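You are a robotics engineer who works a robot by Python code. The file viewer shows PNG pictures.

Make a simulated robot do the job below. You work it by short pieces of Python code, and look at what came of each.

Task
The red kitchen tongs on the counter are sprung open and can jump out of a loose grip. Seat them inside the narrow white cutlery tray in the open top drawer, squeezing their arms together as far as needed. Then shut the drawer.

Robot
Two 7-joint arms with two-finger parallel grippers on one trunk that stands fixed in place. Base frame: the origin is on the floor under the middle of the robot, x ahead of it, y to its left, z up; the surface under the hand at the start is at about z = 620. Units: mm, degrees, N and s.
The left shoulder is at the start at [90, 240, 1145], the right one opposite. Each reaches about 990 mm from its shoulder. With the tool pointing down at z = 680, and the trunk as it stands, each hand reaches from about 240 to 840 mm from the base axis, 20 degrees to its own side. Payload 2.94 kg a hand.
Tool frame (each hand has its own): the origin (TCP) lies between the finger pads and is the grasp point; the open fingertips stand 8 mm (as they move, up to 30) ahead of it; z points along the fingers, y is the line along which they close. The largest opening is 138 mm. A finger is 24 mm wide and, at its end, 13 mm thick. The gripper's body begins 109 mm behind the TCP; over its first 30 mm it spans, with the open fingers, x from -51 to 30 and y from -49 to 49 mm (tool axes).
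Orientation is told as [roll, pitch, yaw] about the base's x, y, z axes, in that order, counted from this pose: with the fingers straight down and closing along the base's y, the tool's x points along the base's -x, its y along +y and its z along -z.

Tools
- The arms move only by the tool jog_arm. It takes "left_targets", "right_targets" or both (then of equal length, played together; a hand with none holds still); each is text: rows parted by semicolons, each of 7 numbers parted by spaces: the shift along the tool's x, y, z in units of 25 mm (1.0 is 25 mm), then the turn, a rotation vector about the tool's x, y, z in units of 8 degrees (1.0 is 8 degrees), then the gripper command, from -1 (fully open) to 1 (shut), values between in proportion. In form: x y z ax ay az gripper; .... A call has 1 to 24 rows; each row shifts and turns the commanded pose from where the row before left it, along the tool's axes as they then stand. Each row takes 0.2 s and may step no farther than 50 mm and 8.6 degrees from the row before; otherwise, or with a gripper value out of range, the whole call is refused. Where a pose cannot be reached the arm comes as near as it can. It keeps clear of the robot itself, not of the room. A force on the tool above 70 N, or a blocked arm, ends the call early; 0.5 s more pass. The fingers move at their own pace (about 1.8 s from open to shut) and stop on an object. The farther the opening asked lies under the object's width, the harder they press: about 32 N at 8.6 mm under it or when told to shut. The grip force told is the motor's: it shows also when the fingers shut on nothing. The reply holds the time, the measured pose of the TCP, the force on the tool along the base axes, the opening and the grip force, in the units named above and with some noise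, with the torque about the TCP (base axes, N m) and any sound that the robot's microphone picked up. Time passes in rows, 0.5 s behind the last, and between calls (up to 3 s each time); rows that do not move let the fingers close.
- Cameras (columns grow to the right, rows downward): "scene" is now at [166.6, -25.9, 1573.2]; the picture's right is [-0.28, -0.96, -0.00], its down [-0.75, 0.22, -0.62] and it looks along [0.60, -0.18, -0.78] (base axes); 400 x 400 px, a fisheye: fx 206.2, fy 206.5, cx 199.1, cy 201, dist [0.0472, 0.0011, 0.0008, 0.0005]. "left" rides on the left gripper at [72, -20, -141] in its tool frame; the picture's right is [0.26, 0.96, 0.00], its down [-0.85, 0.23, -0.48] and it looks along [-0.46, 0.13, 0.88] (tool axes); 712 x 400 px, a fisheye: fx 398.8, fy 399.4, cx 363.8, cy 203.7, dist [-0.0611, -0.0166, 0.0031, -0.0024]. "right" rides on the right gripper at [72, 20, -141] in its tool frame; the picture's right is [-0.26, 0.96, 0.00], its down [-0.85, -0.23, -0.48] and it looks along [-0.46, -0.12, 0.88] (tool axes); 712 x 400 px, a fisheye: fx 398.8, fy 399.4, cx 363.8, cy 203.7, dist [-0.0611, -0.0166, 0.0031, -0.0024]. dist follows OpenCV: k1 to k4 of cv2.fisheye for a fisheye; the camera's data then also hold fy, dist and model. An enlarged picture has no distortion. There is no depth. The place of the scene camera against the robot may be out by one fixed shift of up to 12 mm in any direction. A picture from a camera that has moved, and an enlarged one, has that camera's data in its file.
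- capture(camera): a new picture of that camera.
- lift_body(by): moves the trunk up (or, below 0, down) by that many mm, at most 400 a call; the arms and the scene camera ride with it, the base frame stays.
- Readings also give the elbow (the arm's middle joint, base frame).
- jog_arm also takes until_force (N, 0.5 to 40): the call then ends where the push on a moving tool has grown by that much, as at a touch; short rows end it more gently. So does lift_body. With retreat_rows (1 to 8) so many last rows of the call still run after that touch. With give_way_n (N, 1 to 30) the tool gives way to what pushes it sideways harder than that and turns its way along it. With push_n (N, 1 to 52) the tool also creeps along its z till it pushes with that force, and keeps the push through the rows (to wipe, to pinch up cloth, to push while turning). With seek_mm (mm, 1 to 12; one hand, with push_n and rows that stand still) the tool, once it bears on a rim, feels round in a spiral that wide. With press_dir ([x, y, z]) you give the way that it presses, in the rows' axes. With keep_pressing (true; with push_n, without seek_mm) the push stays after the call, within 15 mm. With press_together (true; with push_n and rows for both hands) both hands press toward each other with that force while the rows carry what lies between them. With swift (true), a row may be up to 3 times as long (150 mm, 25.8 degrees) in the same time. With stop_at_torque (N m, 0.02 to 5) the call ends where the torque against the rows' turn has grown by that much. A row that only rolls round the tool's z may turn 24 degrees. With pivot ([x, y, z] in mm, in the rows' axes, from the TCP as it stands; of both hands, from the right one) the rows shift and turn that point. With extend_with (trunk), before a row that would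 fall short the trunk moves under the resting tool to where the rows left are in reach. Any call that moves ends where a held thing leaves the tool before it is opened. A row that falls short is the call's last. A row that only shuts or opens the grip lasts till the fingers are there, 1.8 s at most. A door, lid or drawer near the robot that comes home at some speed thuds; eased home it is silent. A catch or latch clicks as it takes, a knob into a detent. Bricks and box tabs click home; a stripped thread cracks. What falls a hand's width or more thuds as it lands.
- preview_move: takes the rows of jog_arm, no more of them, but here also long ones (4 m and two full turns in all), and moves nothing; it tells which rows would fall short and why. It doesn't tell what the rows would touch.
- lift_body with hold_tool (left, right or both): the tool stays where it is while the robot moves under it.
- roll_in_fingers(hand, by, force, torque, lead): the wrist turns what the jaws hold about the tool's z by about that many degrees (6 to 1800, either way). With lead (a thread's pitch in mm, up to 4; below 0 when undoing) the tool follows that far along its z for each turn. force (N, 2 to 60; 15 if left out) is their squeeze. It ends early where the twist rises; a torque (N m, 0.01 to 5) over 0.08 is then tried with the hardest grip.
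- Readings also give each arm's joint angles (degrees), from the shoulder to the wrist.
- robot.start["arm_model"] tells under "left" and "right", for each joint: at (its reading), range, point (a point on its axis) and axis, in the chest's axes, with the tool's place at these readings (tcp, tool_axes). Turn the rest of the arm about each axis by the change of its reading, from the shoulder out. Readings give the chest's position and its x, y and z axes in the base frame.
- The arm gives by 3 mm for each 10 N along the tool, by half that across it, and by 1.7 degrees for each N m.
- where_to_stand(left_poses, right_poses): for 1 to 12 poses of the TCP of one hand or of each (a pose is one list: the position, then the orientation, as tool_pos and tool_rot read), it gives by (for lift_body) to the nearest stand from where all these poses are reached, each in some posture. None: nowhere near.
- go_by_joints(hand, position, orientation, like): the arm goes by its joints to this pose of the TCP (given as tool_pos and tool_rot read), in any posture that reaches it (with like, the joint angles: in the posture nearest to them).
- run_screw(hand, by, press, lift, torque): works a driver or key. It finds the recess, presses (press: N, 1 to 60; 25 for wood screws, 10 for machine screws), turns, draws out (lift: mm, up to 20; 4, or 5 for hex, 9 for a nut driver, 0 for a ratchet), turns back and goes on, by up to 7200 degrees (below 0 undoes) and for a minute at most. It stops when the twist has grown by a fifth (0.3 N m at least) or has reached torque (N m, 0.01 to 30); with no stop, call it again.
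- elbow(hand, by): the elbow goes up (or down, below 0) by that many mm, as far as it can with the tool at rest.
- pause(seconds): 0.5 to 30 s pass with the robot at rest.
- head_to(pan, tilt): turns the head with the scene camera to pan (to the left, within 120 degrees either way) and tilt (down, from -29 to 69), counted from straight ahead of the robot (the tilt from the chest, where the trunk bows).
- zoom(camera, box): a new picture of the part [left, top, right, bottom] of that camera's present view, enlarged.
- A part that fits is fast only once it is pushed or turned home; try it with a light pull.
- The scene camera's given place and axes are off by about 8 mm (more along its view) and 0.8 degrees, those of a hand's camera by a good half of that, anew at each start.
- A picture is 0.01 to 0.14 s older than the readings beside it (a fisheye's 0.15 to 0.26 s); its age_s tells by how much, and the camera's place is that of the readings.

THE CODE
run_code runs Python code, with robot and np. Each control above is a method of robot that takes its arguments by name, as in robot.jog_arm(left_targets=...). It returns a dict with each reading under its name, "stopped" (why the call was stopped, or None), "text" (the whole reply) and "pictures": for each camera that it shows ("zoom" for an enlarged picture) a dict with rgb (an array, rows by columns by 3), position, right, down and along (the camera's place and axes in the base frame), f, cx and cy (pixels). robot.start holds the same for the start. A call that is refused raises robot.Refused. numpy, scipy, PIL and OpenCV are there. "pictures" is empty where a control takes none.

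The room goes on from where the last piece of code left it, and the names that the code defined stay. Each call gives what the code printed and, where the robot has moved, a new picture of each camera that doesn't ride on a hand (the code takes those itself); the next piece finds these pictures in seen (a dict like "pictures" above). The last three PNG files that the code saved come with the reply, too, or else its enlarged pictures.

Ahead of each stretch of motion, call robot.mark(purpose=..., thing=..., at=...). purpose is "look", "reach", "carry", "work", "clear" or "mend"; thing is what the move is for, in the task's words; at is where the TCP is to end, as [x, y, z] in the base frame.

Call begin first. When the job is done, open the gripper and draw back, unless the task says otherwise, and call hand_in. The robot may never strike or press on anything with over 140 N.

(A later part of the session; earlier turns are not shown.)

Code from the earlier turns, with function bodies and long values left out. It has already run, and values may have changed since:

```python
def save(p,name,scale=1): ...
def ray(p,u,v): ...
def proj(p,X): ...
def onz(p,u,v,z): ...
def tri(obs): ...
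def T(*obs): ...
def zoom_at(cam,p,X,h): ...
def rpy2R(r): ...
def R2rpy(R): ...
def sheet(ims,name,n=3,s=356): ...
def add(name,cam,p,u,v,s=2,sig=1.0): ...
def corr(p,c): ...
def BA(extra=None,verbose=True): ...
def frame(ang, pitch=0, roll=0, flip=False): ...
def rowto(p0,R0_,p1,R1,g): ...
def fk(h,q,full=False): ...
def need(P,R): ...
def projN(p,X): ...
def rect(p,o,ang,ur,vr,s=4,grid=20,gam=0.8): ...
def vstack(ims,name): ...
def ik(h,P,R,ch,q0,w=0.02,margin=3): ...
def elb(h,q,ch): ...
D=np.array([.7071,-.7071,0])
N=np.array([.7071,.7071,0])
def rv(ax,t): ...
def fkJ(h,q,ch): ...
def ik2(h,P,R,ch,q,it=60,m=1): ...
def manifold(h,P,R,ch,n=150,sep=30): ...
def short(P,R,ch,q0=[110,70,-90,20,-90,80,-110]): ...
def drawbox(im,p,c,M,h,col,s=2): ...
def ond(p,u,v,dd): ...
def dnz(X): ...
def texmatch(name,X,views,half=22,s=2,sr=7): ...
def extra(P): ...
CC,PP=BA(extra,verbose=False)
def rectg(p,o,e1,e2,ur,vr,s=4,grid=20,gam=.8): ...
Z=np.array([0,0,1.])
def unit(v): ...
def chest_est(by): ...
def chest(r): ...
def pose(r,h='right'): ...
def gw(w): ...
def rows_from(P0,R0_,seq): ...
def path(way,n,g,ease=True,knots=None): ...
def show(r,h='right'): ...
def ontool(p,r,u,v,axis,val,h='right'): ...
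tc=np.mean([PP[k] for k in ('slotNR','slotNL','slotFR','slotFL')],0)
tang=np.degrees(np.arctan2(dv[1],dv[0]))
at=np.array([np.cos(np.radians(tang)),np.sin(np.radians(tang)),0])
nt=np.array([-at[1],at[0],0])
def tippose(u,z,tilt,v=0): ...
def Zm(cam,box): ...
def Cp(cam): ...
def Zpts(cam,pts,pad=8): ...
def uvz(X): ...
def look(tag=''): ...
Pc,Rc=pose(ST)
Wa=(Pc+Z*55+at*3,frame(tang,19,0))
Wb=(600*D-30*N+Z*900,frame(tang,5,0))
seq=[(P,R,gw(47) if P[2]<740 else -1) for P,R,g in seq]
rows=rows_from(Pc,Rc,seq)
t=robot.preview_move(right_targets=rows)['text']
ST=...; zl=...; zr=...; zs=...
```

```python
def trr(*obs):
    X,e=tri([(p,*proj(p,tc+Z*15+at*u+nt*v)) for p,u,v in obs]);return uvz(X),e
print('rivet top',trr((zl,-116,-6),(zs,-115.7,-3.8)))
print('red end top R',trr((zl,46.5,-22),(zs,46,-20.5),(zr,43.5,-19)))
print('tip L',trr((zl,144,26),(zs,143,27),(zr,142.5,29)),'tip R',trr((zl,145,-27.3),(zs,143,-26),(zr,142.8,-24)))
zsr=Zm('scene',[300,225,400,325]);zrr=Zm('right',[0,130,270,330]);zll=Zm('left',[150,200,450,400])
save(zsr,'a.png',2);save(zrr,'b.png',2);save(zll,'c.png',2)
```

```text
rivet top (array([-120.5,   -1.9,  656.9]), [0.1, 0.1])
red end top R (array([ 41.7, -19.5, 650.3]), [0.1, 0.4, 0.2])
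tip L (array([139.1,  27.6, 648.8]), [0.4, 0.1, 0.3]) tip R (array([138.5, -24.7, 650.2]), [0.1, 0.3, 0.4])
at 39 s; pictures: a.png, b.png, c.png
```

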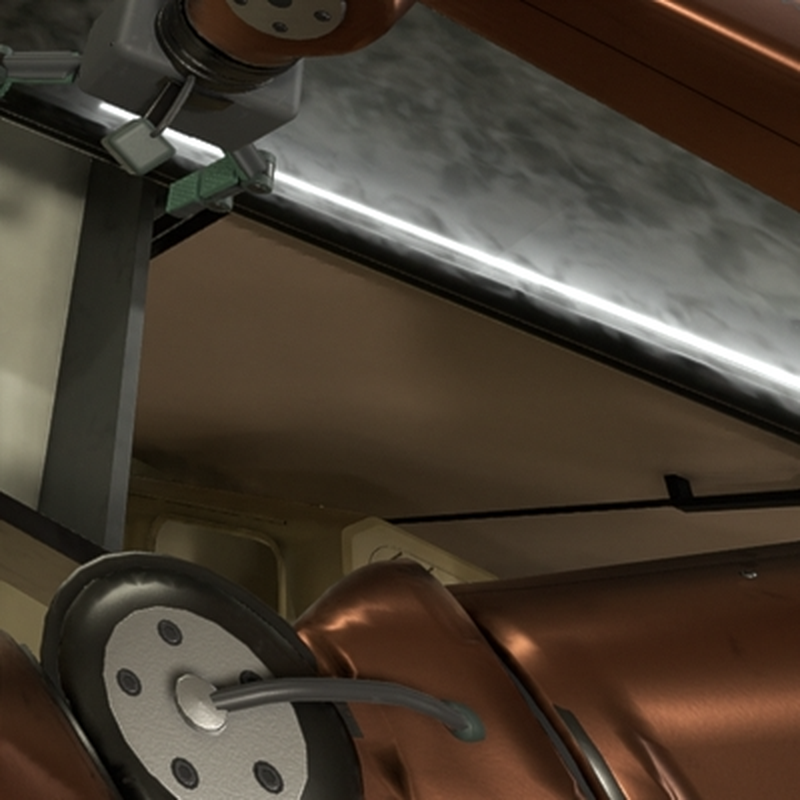

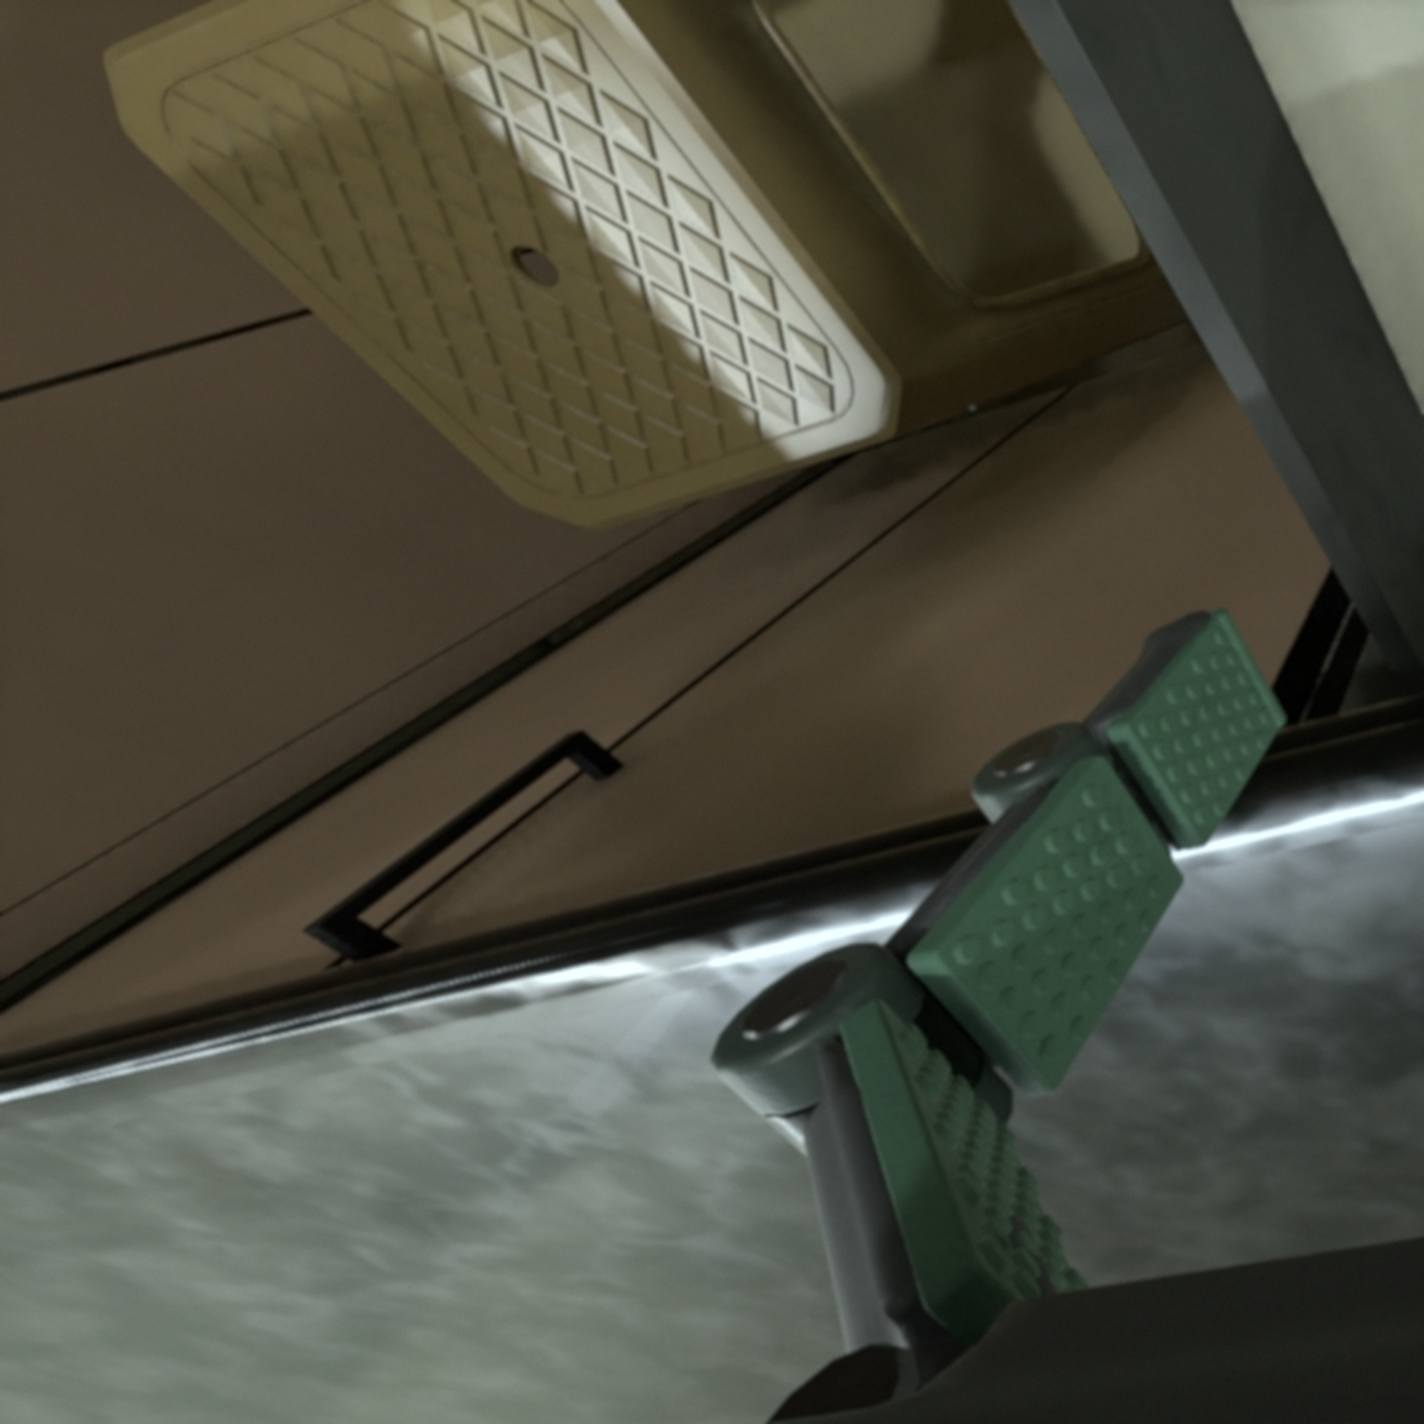

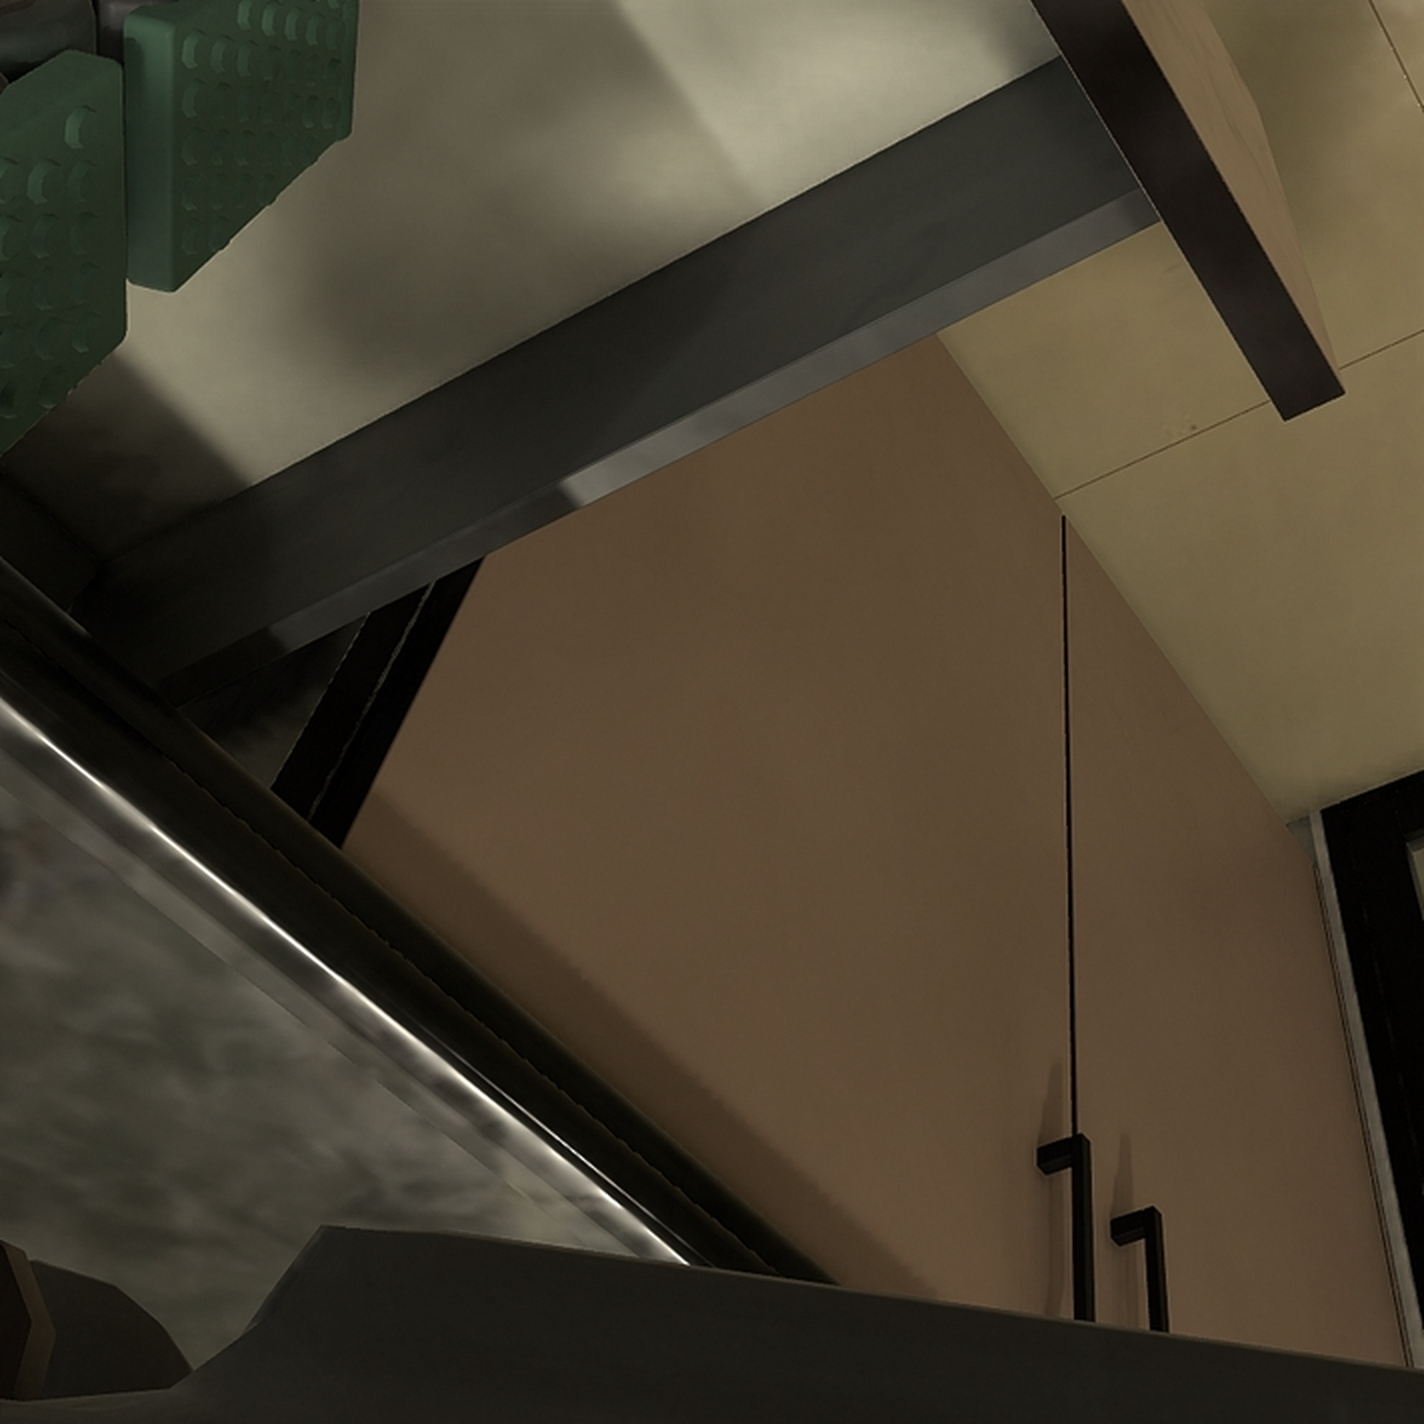

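```python
def onn(p,u,v,nn):
    o,d=ray(p,u,v);return o+d*(nn-o@N)/(d@N)
print(dnz(onn(zll,345/2,848/2,415.5)),dnz(onn(zll,485/2,557/2,415.5)))
X,e=T((zsr,665,474),(zrr,622,765));print(dnz(X),e)
print('front corner now',dnz(onz(zll,1345/2,394/2,776.8)),dnz(PP['dfLo']))
Pl,Rl=pose(ST,'left');print(dnz(Pl),ST['left_joint angles'])
cT=np.array([-11,0,22.])
def pushpose(d,z,phi,n=215):
    R=frame(-45,phi,0);return d*D+n*N+Z*z-R@cT,R
for n_ in (200,230,260):
  for phi0 in (12,20):
    way=[pushpose(335,830,phi0*.6,n_),pushpose(345,712,phi0,n_),pushpose(365,708,phi0,n_),pushpose(540,708,33,n_),pushpose(725,708,45,n_),pushpose(640,740,45,n_)]
    print(n_,phi0,robot.preview_move(left_targets=rows_from(Pl,Rl,[(P,R,1) for P,R in way]))['text'])
    q=ST['left_joint angles']
    for P,R in way:
        q,e,pts=ik2('left',P,R,chest(ST),q);print('    ',q.round(),round(e,1),dnz(pts[3]),dnz(pts[5]),round(np.linalg.norm(pts[5]-chest(ST)[0])),(P+R@[99,-20,-156]).round())
```

```text
[701.3 415.5 774.1] [702.7 415.5 637.2]
[ 715.2 -632.   637.2] [0.4, 0.4]
front corner now [362.6 412.5 776.8] [363.6 412.5 776.8]
[355.2 244.4 962.1] [114.3, 28.7, -53.3, 97.5, -75.0, 109.5, -81.7]
200 12 every row is in reach
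     [ 104.   24.  -57.  116.  -89.  102. -112.] 0.1 [ 202.4  525.7 1021.6] [ 289.   200.  1105.4] 284 [271. -17. 993.]
     [  95.   24.  -68.  121. -107.   94. -111.] 0.0 [188.3 534.6 949.7] [276.2 200.  982.6] 250 [269. -14. 863.]
     [  95.   23.  -68.  117. -107.   93. -114.] 0.0 [192.4 530.3 948.5] [296.2 200.  978.6] 267 [283. -29. 859.]
     [  94.   18.  -69.  102. -127.   78. -121.] 0.0 [211.7 505.8 936.2] [378.8 200.  936. ] 345 [ 375. -121.  797.]
     [  96.    4.  -68.   69. -135.   58. -135.] 0.0 [257.8 429.  923.6] [519.9 200.  897.5] 483 [ 496. -241.  756.]
     [  96.   14.  -68.   91. -137.   68. -124.] 0.0 [229.7 482.3 937. ] [434.9 200.  929.5] 398 [ 436. -181.  788.]
200 20 every row is in reach
     [ 105.   26.  -56.  120.  -92.  100. -110.] 0.1 [ 196.4  531.7 1024.9] [ 266.2  200.  1100.6] 264 [262.  -7. 981.]
     [  94.   26.  -69.  128. -114.   92. -106.] 0.0 [180.6 542.2 950.7] [239.2 200.  970.4] 220 [255.  -1. 842.]
     [  94.   25.  -69.  124. -115.   91. -109.] 0.0 [183.7 539.  949.3] [259.2 200.  966.4] 237 [269. -15. 838.]
     [  95.   18.  -70.  102. -127.   77. -121.] 0.0 [212.3 506.1 940.2] [378.8 200.  936. ] 345 [ 375. -121.  797.]
     [  96.    4.  -68.   69. -135.   57. -134.] 0.0 [258.4 429.2 926.3] [519.9 200.  897.5] 483 [ 496. -241.  756.]
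     [  96.   14.  -68.   91. -136.   68. -124.] 0.0 [230.3 482.6 940.6] [434.9 200.  929.5] 398 [ 436. -181.  788.]
230 12 every row is in reach
     [ 102.   29.  -56.  117.  -89.  102. -116.] 0.0 [ 180.6  547.5 1015.9] [ 289.1  230.  1105.4] 299 [292.   5. 993.]
     [  92.   28.  -66.  122. -107.   94. -116.] 0.0 [162.9 556.1 942.6] [276.2 230.  982.6] 267 [290.   7. 863.]
     [  92.   27.  -66.  118. -107.   93. -118.] 0.0 [168.6 551.1 941.4] [296.2 230.  978.6] 283 [304.  -7. 859.]
     [  92.   21.  -67.  103. -127.   78. -126.] 0.0 [192.5 524.3 925.8] [378.8 230.  936. ] 358 [ 397. -100.  797.]
     [  94.    7.  -66.   69. -135.   57. -139.] 0.0 [246.6 446.3 914.5] [519.9 230.  897.5] 492 [ 517. -220.  756.]
     [  93.   17.  -66.   92. -136.   67. -129.] 0.0 [213.7 500.  925.6] [434.9 230.  929.5] 409 [ 457. -160.  788.]
230 20 every row is in reach
     [ 102.   30.  -55.  121.  -92.  100. -114.] 0.2 [ 173.1  554.  1017.8] [ 266.1  229.9 1100.6] 280 [283.  14. 981.]
     [  91.   30.  -67.  129. -114.   92. -112.] 0.0 [151.1 565.1 940.9] [239.2 230.  970.4] 239 [276.  21. 842.]
     [  91.   30.  -67.  125. -115.   91. -114.] 0.0 [156.  561.  939.4] [259.2 230.  966.4] 255 [290.   7. 838.]
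     [  92.   21.  -67.  103. -127.   77. -125.] 0.0 [192.9 524.6 928.5] [378.8 230.  936. ] 358 [ 397. -100.  797.]
     [  94.    7.  -66.   69. -135.   57. -138.] 0.0 [246.9 446.6 916.4] [519.9 230.  897.5] 492 [ 517. -220.  756.]
     [  93.   17.  -66.   92. -136.   67. -128.] 0.0 [214.1 500.3 928.1] [434.9 230.  929.5] 409 [ 457. -160.  788.]
260 12 every row is in reach
     [ 100.   33.  -54.  117.  -89.  103. -121.] 0.0 [ 157.5  567.  1010.5] [ 289.1  260.  1105.4] 317 [314.  26. 993.]
     [  89.   33.  -64.  122. -107.   94. -121.] 0.0 [136.5 574.8 936.5] [276.2 260.  982.6] 286 [311.  28. 863.]
     [  90.   31.  -64.  118. -107.   93. -123.] 0.0 [143.8 569.3 935.2] [296.2 260.  978.6] 301 [326.  14. 859.]
     [  89.   24.  -65.  103. -127.   77. -130.] 0.0 [172.9 540.4 916.1] [378.8 260.  936. ] 372 [418. -78. 797.]
     [  91.    9.  -63.   70. -134.   57. -143.] 0.0 [235.2 461.5 906. ] [519.9 259.9 897.5] 503 [ 538. -199.  756.]
     [  90.   19.  -63.   92. -136.   67. -133.] 0.0 [197.4 515.4 914.9] [434.9 260.  929.5] 422 [ 478. -139.  788.]
260 20 every row is in reach
     [ 100.   34.  -54.  121.  -92.  101. -119.] 0.0 [ 148.   574.1 1011.5] [ 266.2  260.  1100.6] 299 [304.  35. 981.]
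     [  88.   35.  -64.  129. -114.   91. -117.] 0.0 [120.2 584.6 932.9] [239.2 260.  970.4] 261 [298.  42. 842.]
     [  88.   34.  -65.  125. -114.   90. -119.] 0.0 [127.2 579.8 931.2] [259.2 260.  966.4] 275 [312.  28. 838.]
     [  89.   25.  -65.  103. -127.   77. -130.] 0.0 [173.2 540.8 918.1] [378.8 260.  936. ] 372 [418. -78. 797.]
     [  92.    9.  -64.   70. -134.   57. -143.] 0.0 [235.4 461.8 907.4] [519.9 259.9 897.5] 503 [ 538. -199.  756.]
     [  90.   19.  -64.   92. -135.   66. -133.] 0.0 [197.7 515.7 916.8] [434.9 260.  929.5] 422 [ 478. -139.  788.]
at 39 s; pictures: scene
```

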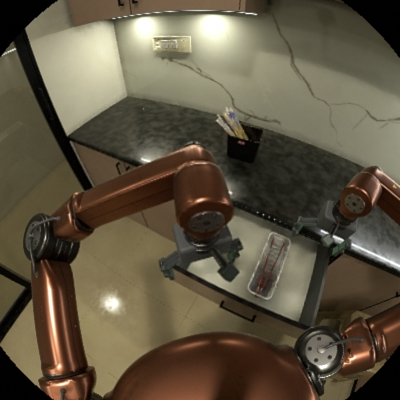

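```python
Pl,Rl=pose(ST,'left');NP=228
A1=pushpose(338,825,8,NP);A2=pushpose(350,712,12,NP)
seq=path([(Pl,Rl),A1,A2],16,1,knots=[0,.62,1])
rows=rows_from(Pl,Rl,seq);t=robot.preview_move(left_targets=rows)['text'];print(t)
if 'every row' in t:
    robot.mark(purpose='reach',thing='top drawer',at=A2[0].round().tolist())
    ST=robot.jog_arm(left_targets=rows);show(ST,'left')
    Pl,Rl=pose(ST,'left');print(dnz(Pl+Rl@cT))
    save(Cp('left'),'a.png',2);save(Zm('scene',[130,190,330,390]),'b.png',2)
```

```text
every row is in reach
stopped None t 42.6
  tool_pos [399.3, -74.5, 730.0]
  tool_rot [0.1, -11.9, -45.2]
  wrist_force [0.3, 0.0, -0.2]
  ft_torque [0.0, 0.02, -0.01]
  grip_width 0.0
  grip_force 24.1
  joint angles [100.6, 30.9, -73.7, 120.7, -102.2, 84.7, -113.8]
  elbow [513.1, 274.0, 997.8]
  chest [93.6, 0.5, 992.0]
  > left joints allow a turn about the tool's z of: [60.0, -290.0]
[350.3 229.7 710.7]
at 43 s; pictures: scene, a.png, b.png
```

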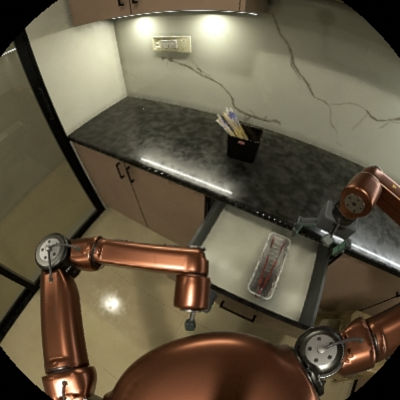

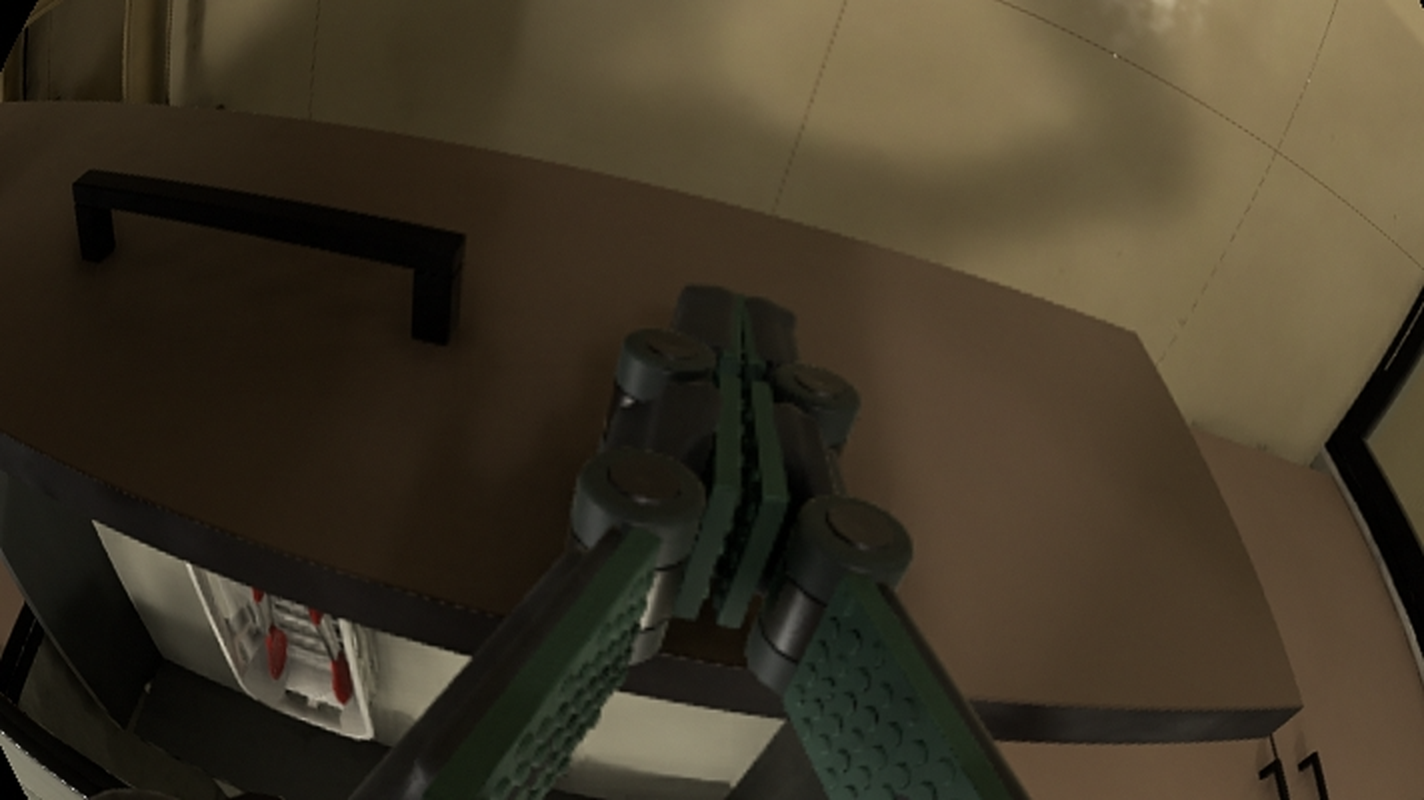

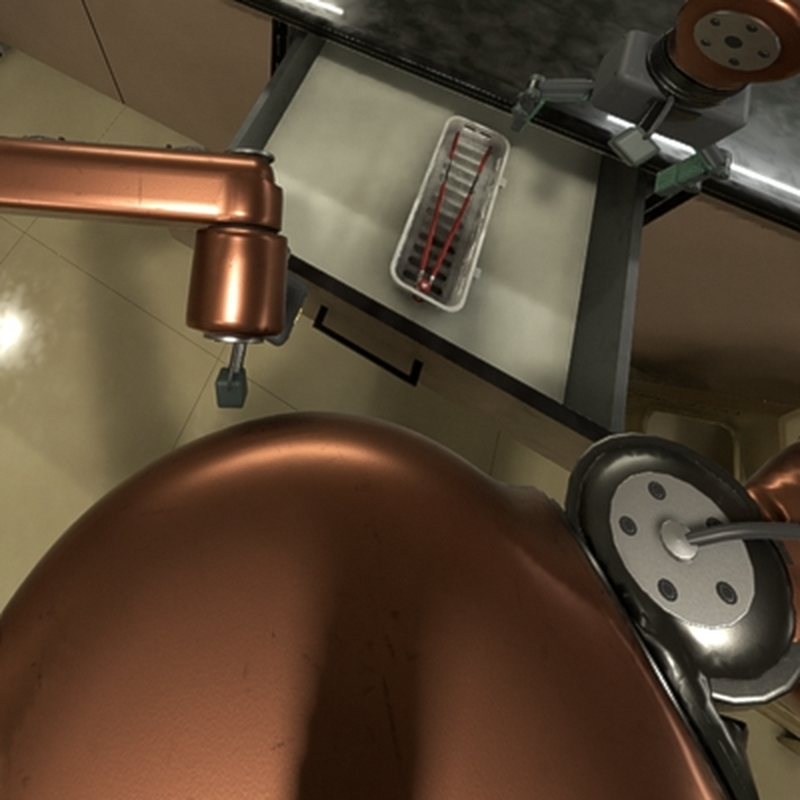

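```python
Pl,Rl=pose(ST,'left')
v=np.array([4,5,6,8,11,14,17]+[19]*11+[17,14,11,8,5,3.]);v*=330/v.sum()
ds=350+np.cumsum(v)
seq=[(*pushpose(d,711,12+33*(d-350)/330,NP+1),1) for d in ds]
rows=rows_from(Pl,Rl,seq);t=robot.preview_move(left_targets=rows)['text'];print(t)
if 'every row' in t:
    robot.mark(purpose='work',thing='top drawer',at=pushpose(710,711,45,NP+1)[0].round().tolist())
    ST=robot.jog_arm(left_targets=rows);show(ST,'left')
    Pl,Rl=pose(ST,'left');print(dnz(Pl+Rl@cT))
    save(Cp('left'),'a.png',2);save(Zm('scene',[160,150,360,350]),'b.png',2);save(Cp('right'),'c.png',2)
```

```text
every row is in reach
stopped None t 47.9
  tool_pos [625.0, -302.1, 719.8]
  tool_rot [-0.2, -45.1, -44.6]
  wrist_force [-3.9, 2.6, -0.7]
  ft_torque [0.04, 0.08, -0.05]
  grip_width 0.0
  grip_force 26.0
  joint angles [98.9, 13.7, -74.8, 81.5, -132.2, 57.0, -125.6]
  elbow [506.5, 173.1, 953.9]
  chest [92.8, 0.2, 991.4]
  > left joints allow a turn about the tool's z of: [170.0, -330.0]
[678.9 228.4 712.1]
at 48 s; pictures: scene, a.png, b.png, c.png
```

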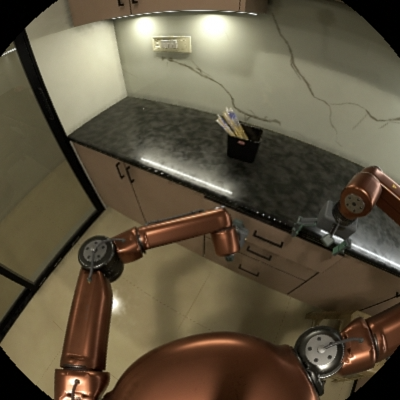

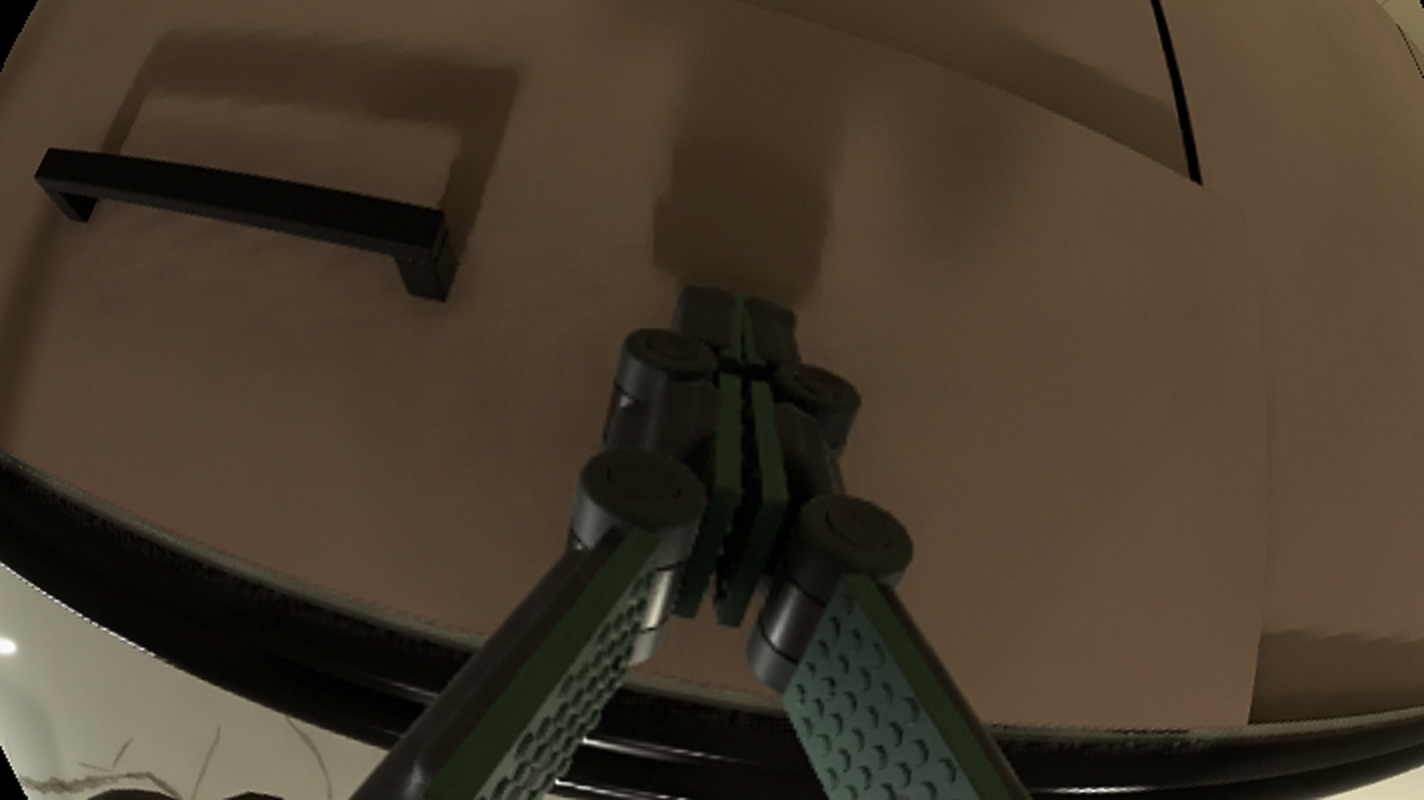

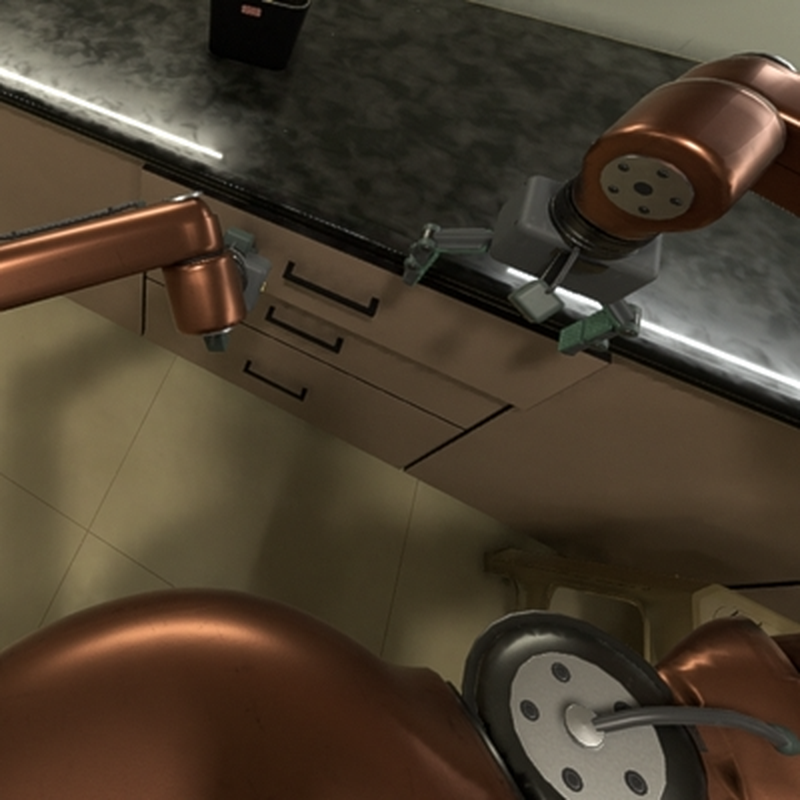

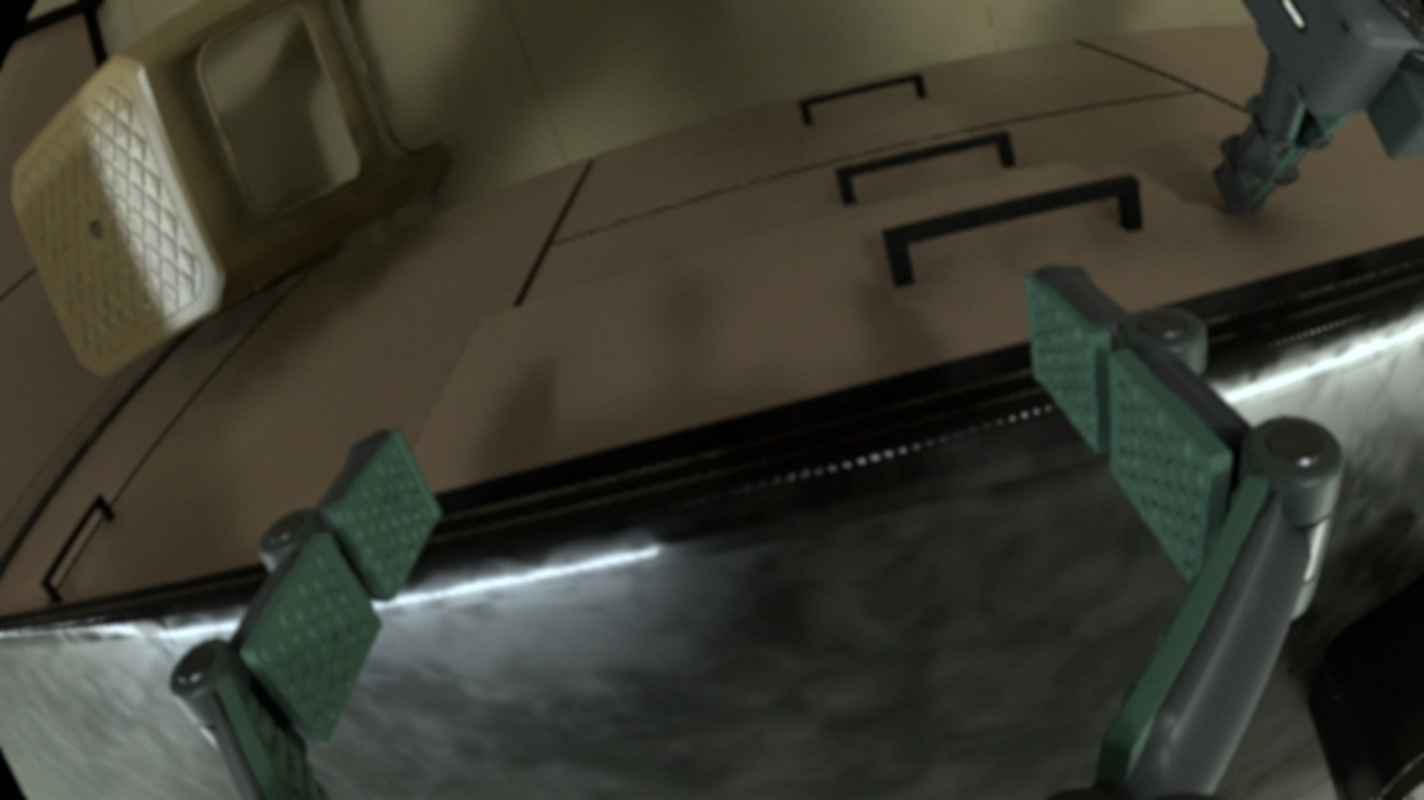

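```python
Pl,Rl=pose(ST,'left')
seq=[(Pl+D*s,Rl,1) for s in np.cumsum([3.5]*5+[2]*15)]
ST=robot.jog_arm(left_targets=rows_from(Pl,Rl,seq),until_force=10);show(ST,'left')
Pl,Rl=pose(ST,'left');print(dnz(Pl+Rl@cT))
zs=Zm('scene',[225,205,335,315]);zr=Zm('right',[220,0,600,280])
save(Cp('left'),'a.png',2);save(zs,'b.png',2);save(zr,'c.png',2)
```

```text
stopped stopped in row 14 (left hand): the force on the tool changed by as much as was asked; the commanded pose now lies on the row's line, as far along as the tool got t 51.2
  tool_pos [647.8, -322.4, 720.2]
  tool_rot [-0.1, -45.1, -44.6]
  wrist_force [-1.8, 1.9, 1.1]
  ft_torque [0.0, -0.03, 0.02]
  grip_width 0.0
  grip_force 24.2
  joint angles [99.7, 10.5, -74.4, 73.6, -130.0, 54.3, -130.0]
  elbow [499.7, 150.2, 955.4]
  chest [93.0, 0.1, 991.3]
  > left joints allow a turn about the tool's z of: [60.0, -340.0]
  > heard: click
  > stopped in row 14 (left hand): the force on the tool changed by as much as was asked; the commanded pose now lies on the row's line, as far along as the tool got
[709.4 230.2 712.5]
at 51 s; pictures: scene, a.png, b.png, c.png
```

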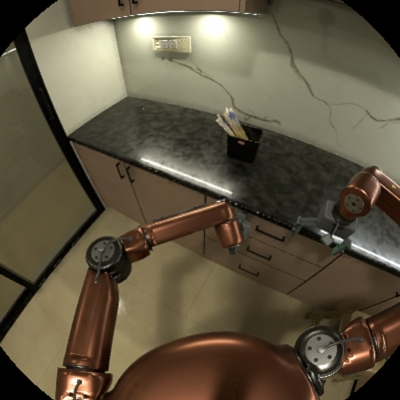

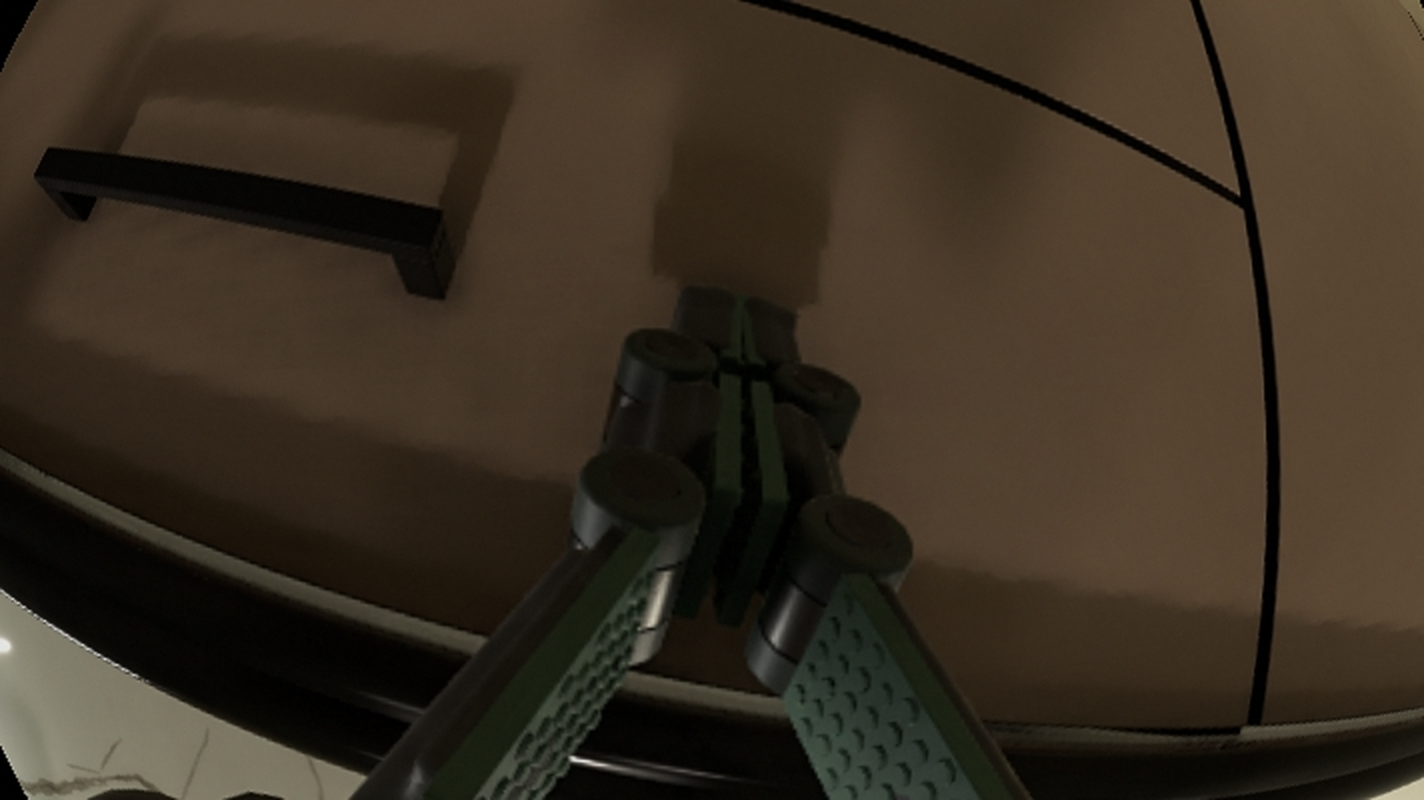

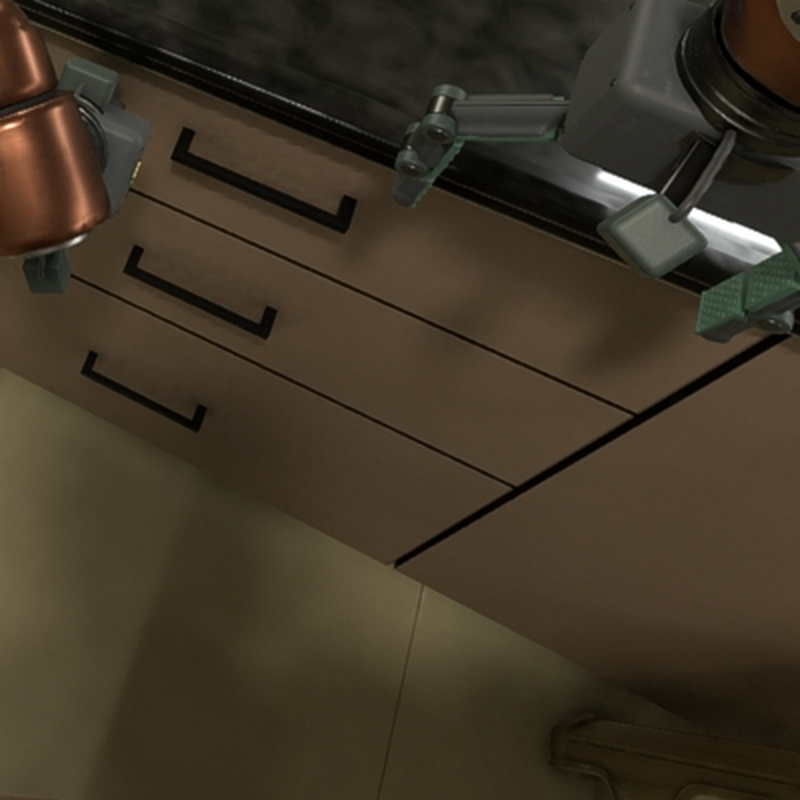

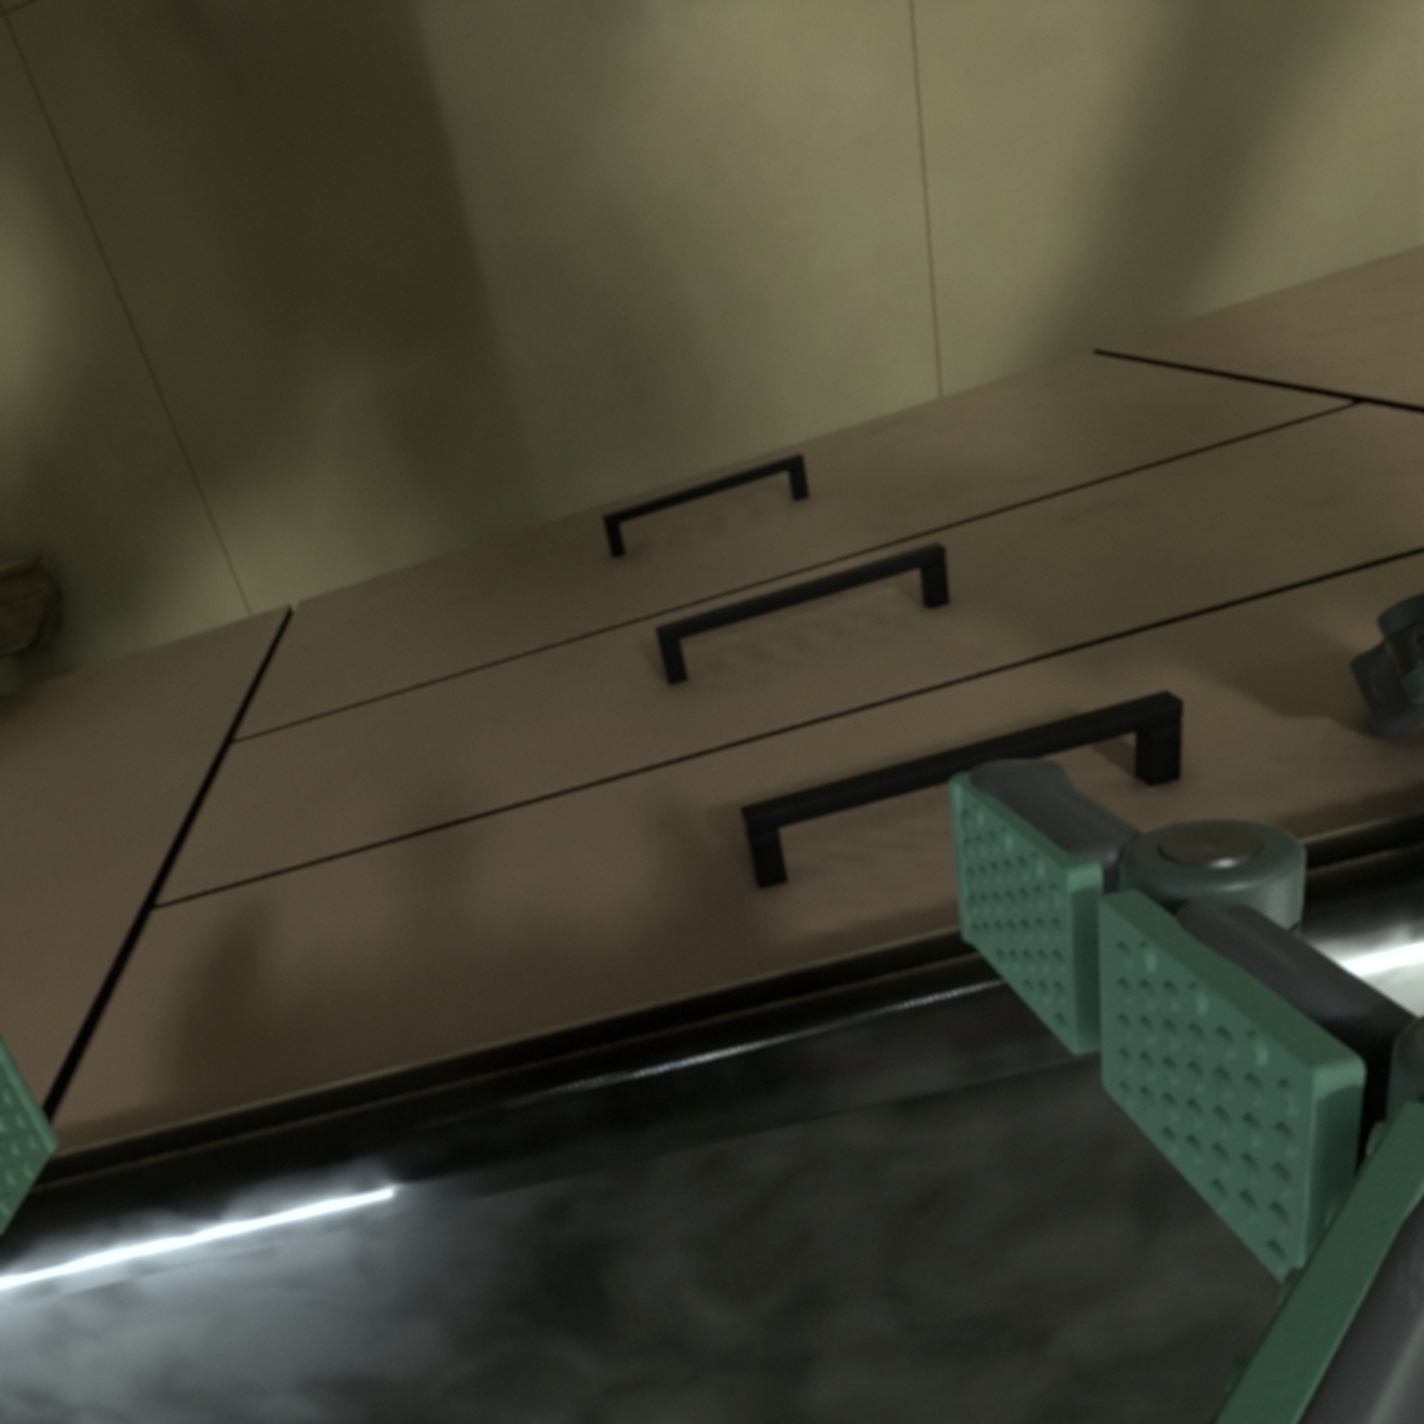

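```python
Pl,Rl=pose(ST,'left')
E=pushpose(560,790,35,NP+10)
seq=path([(Pl,Rl),E],12,1)
seq=[(P,R,1 if (P+R@cT)@D>665 else -1) for P,R,g in seq]
rows=rows_from(Pl,Rl,seq);t=robot.preview_move(left_targets=rows)['text'];print(t)
if 'every row' in t:
    robot.mark(purpose='clear',thing='top drawer',at=E[0].round().tolist())
    ST=robot.jog_arm(left_targets=rows);show(ST,'left')
    save(Cp('left'),'a.png',2);save(Cp('scene'),'b.png',2.5);save(Cp('right'),'c.png',2)
```

```text
every row is in reach
stopped None t 54.0
  tool_pos [549.9, -211.9, 801.9]
  tool_rot [0.0, -35.0, -45.2]
  wrist_force [0.4, -0.8, 0.5]
  ft_torque [0.04, 0.0, -0.01]
  grip_width 138.2
  grip_force 0.1
  joint angles [105.8, 25.9, -70.4, 101.0, -115.4, 71.7, -123.7]
  elbow [513.2, 232.4, 1028.8]
  chest [92.9, 0.1, 991.3]
  > left joints allow a turn about the tool's z of: [50.0, -340.0]
at 54 s; pictures: scene, a.png, b.png, c.png
```

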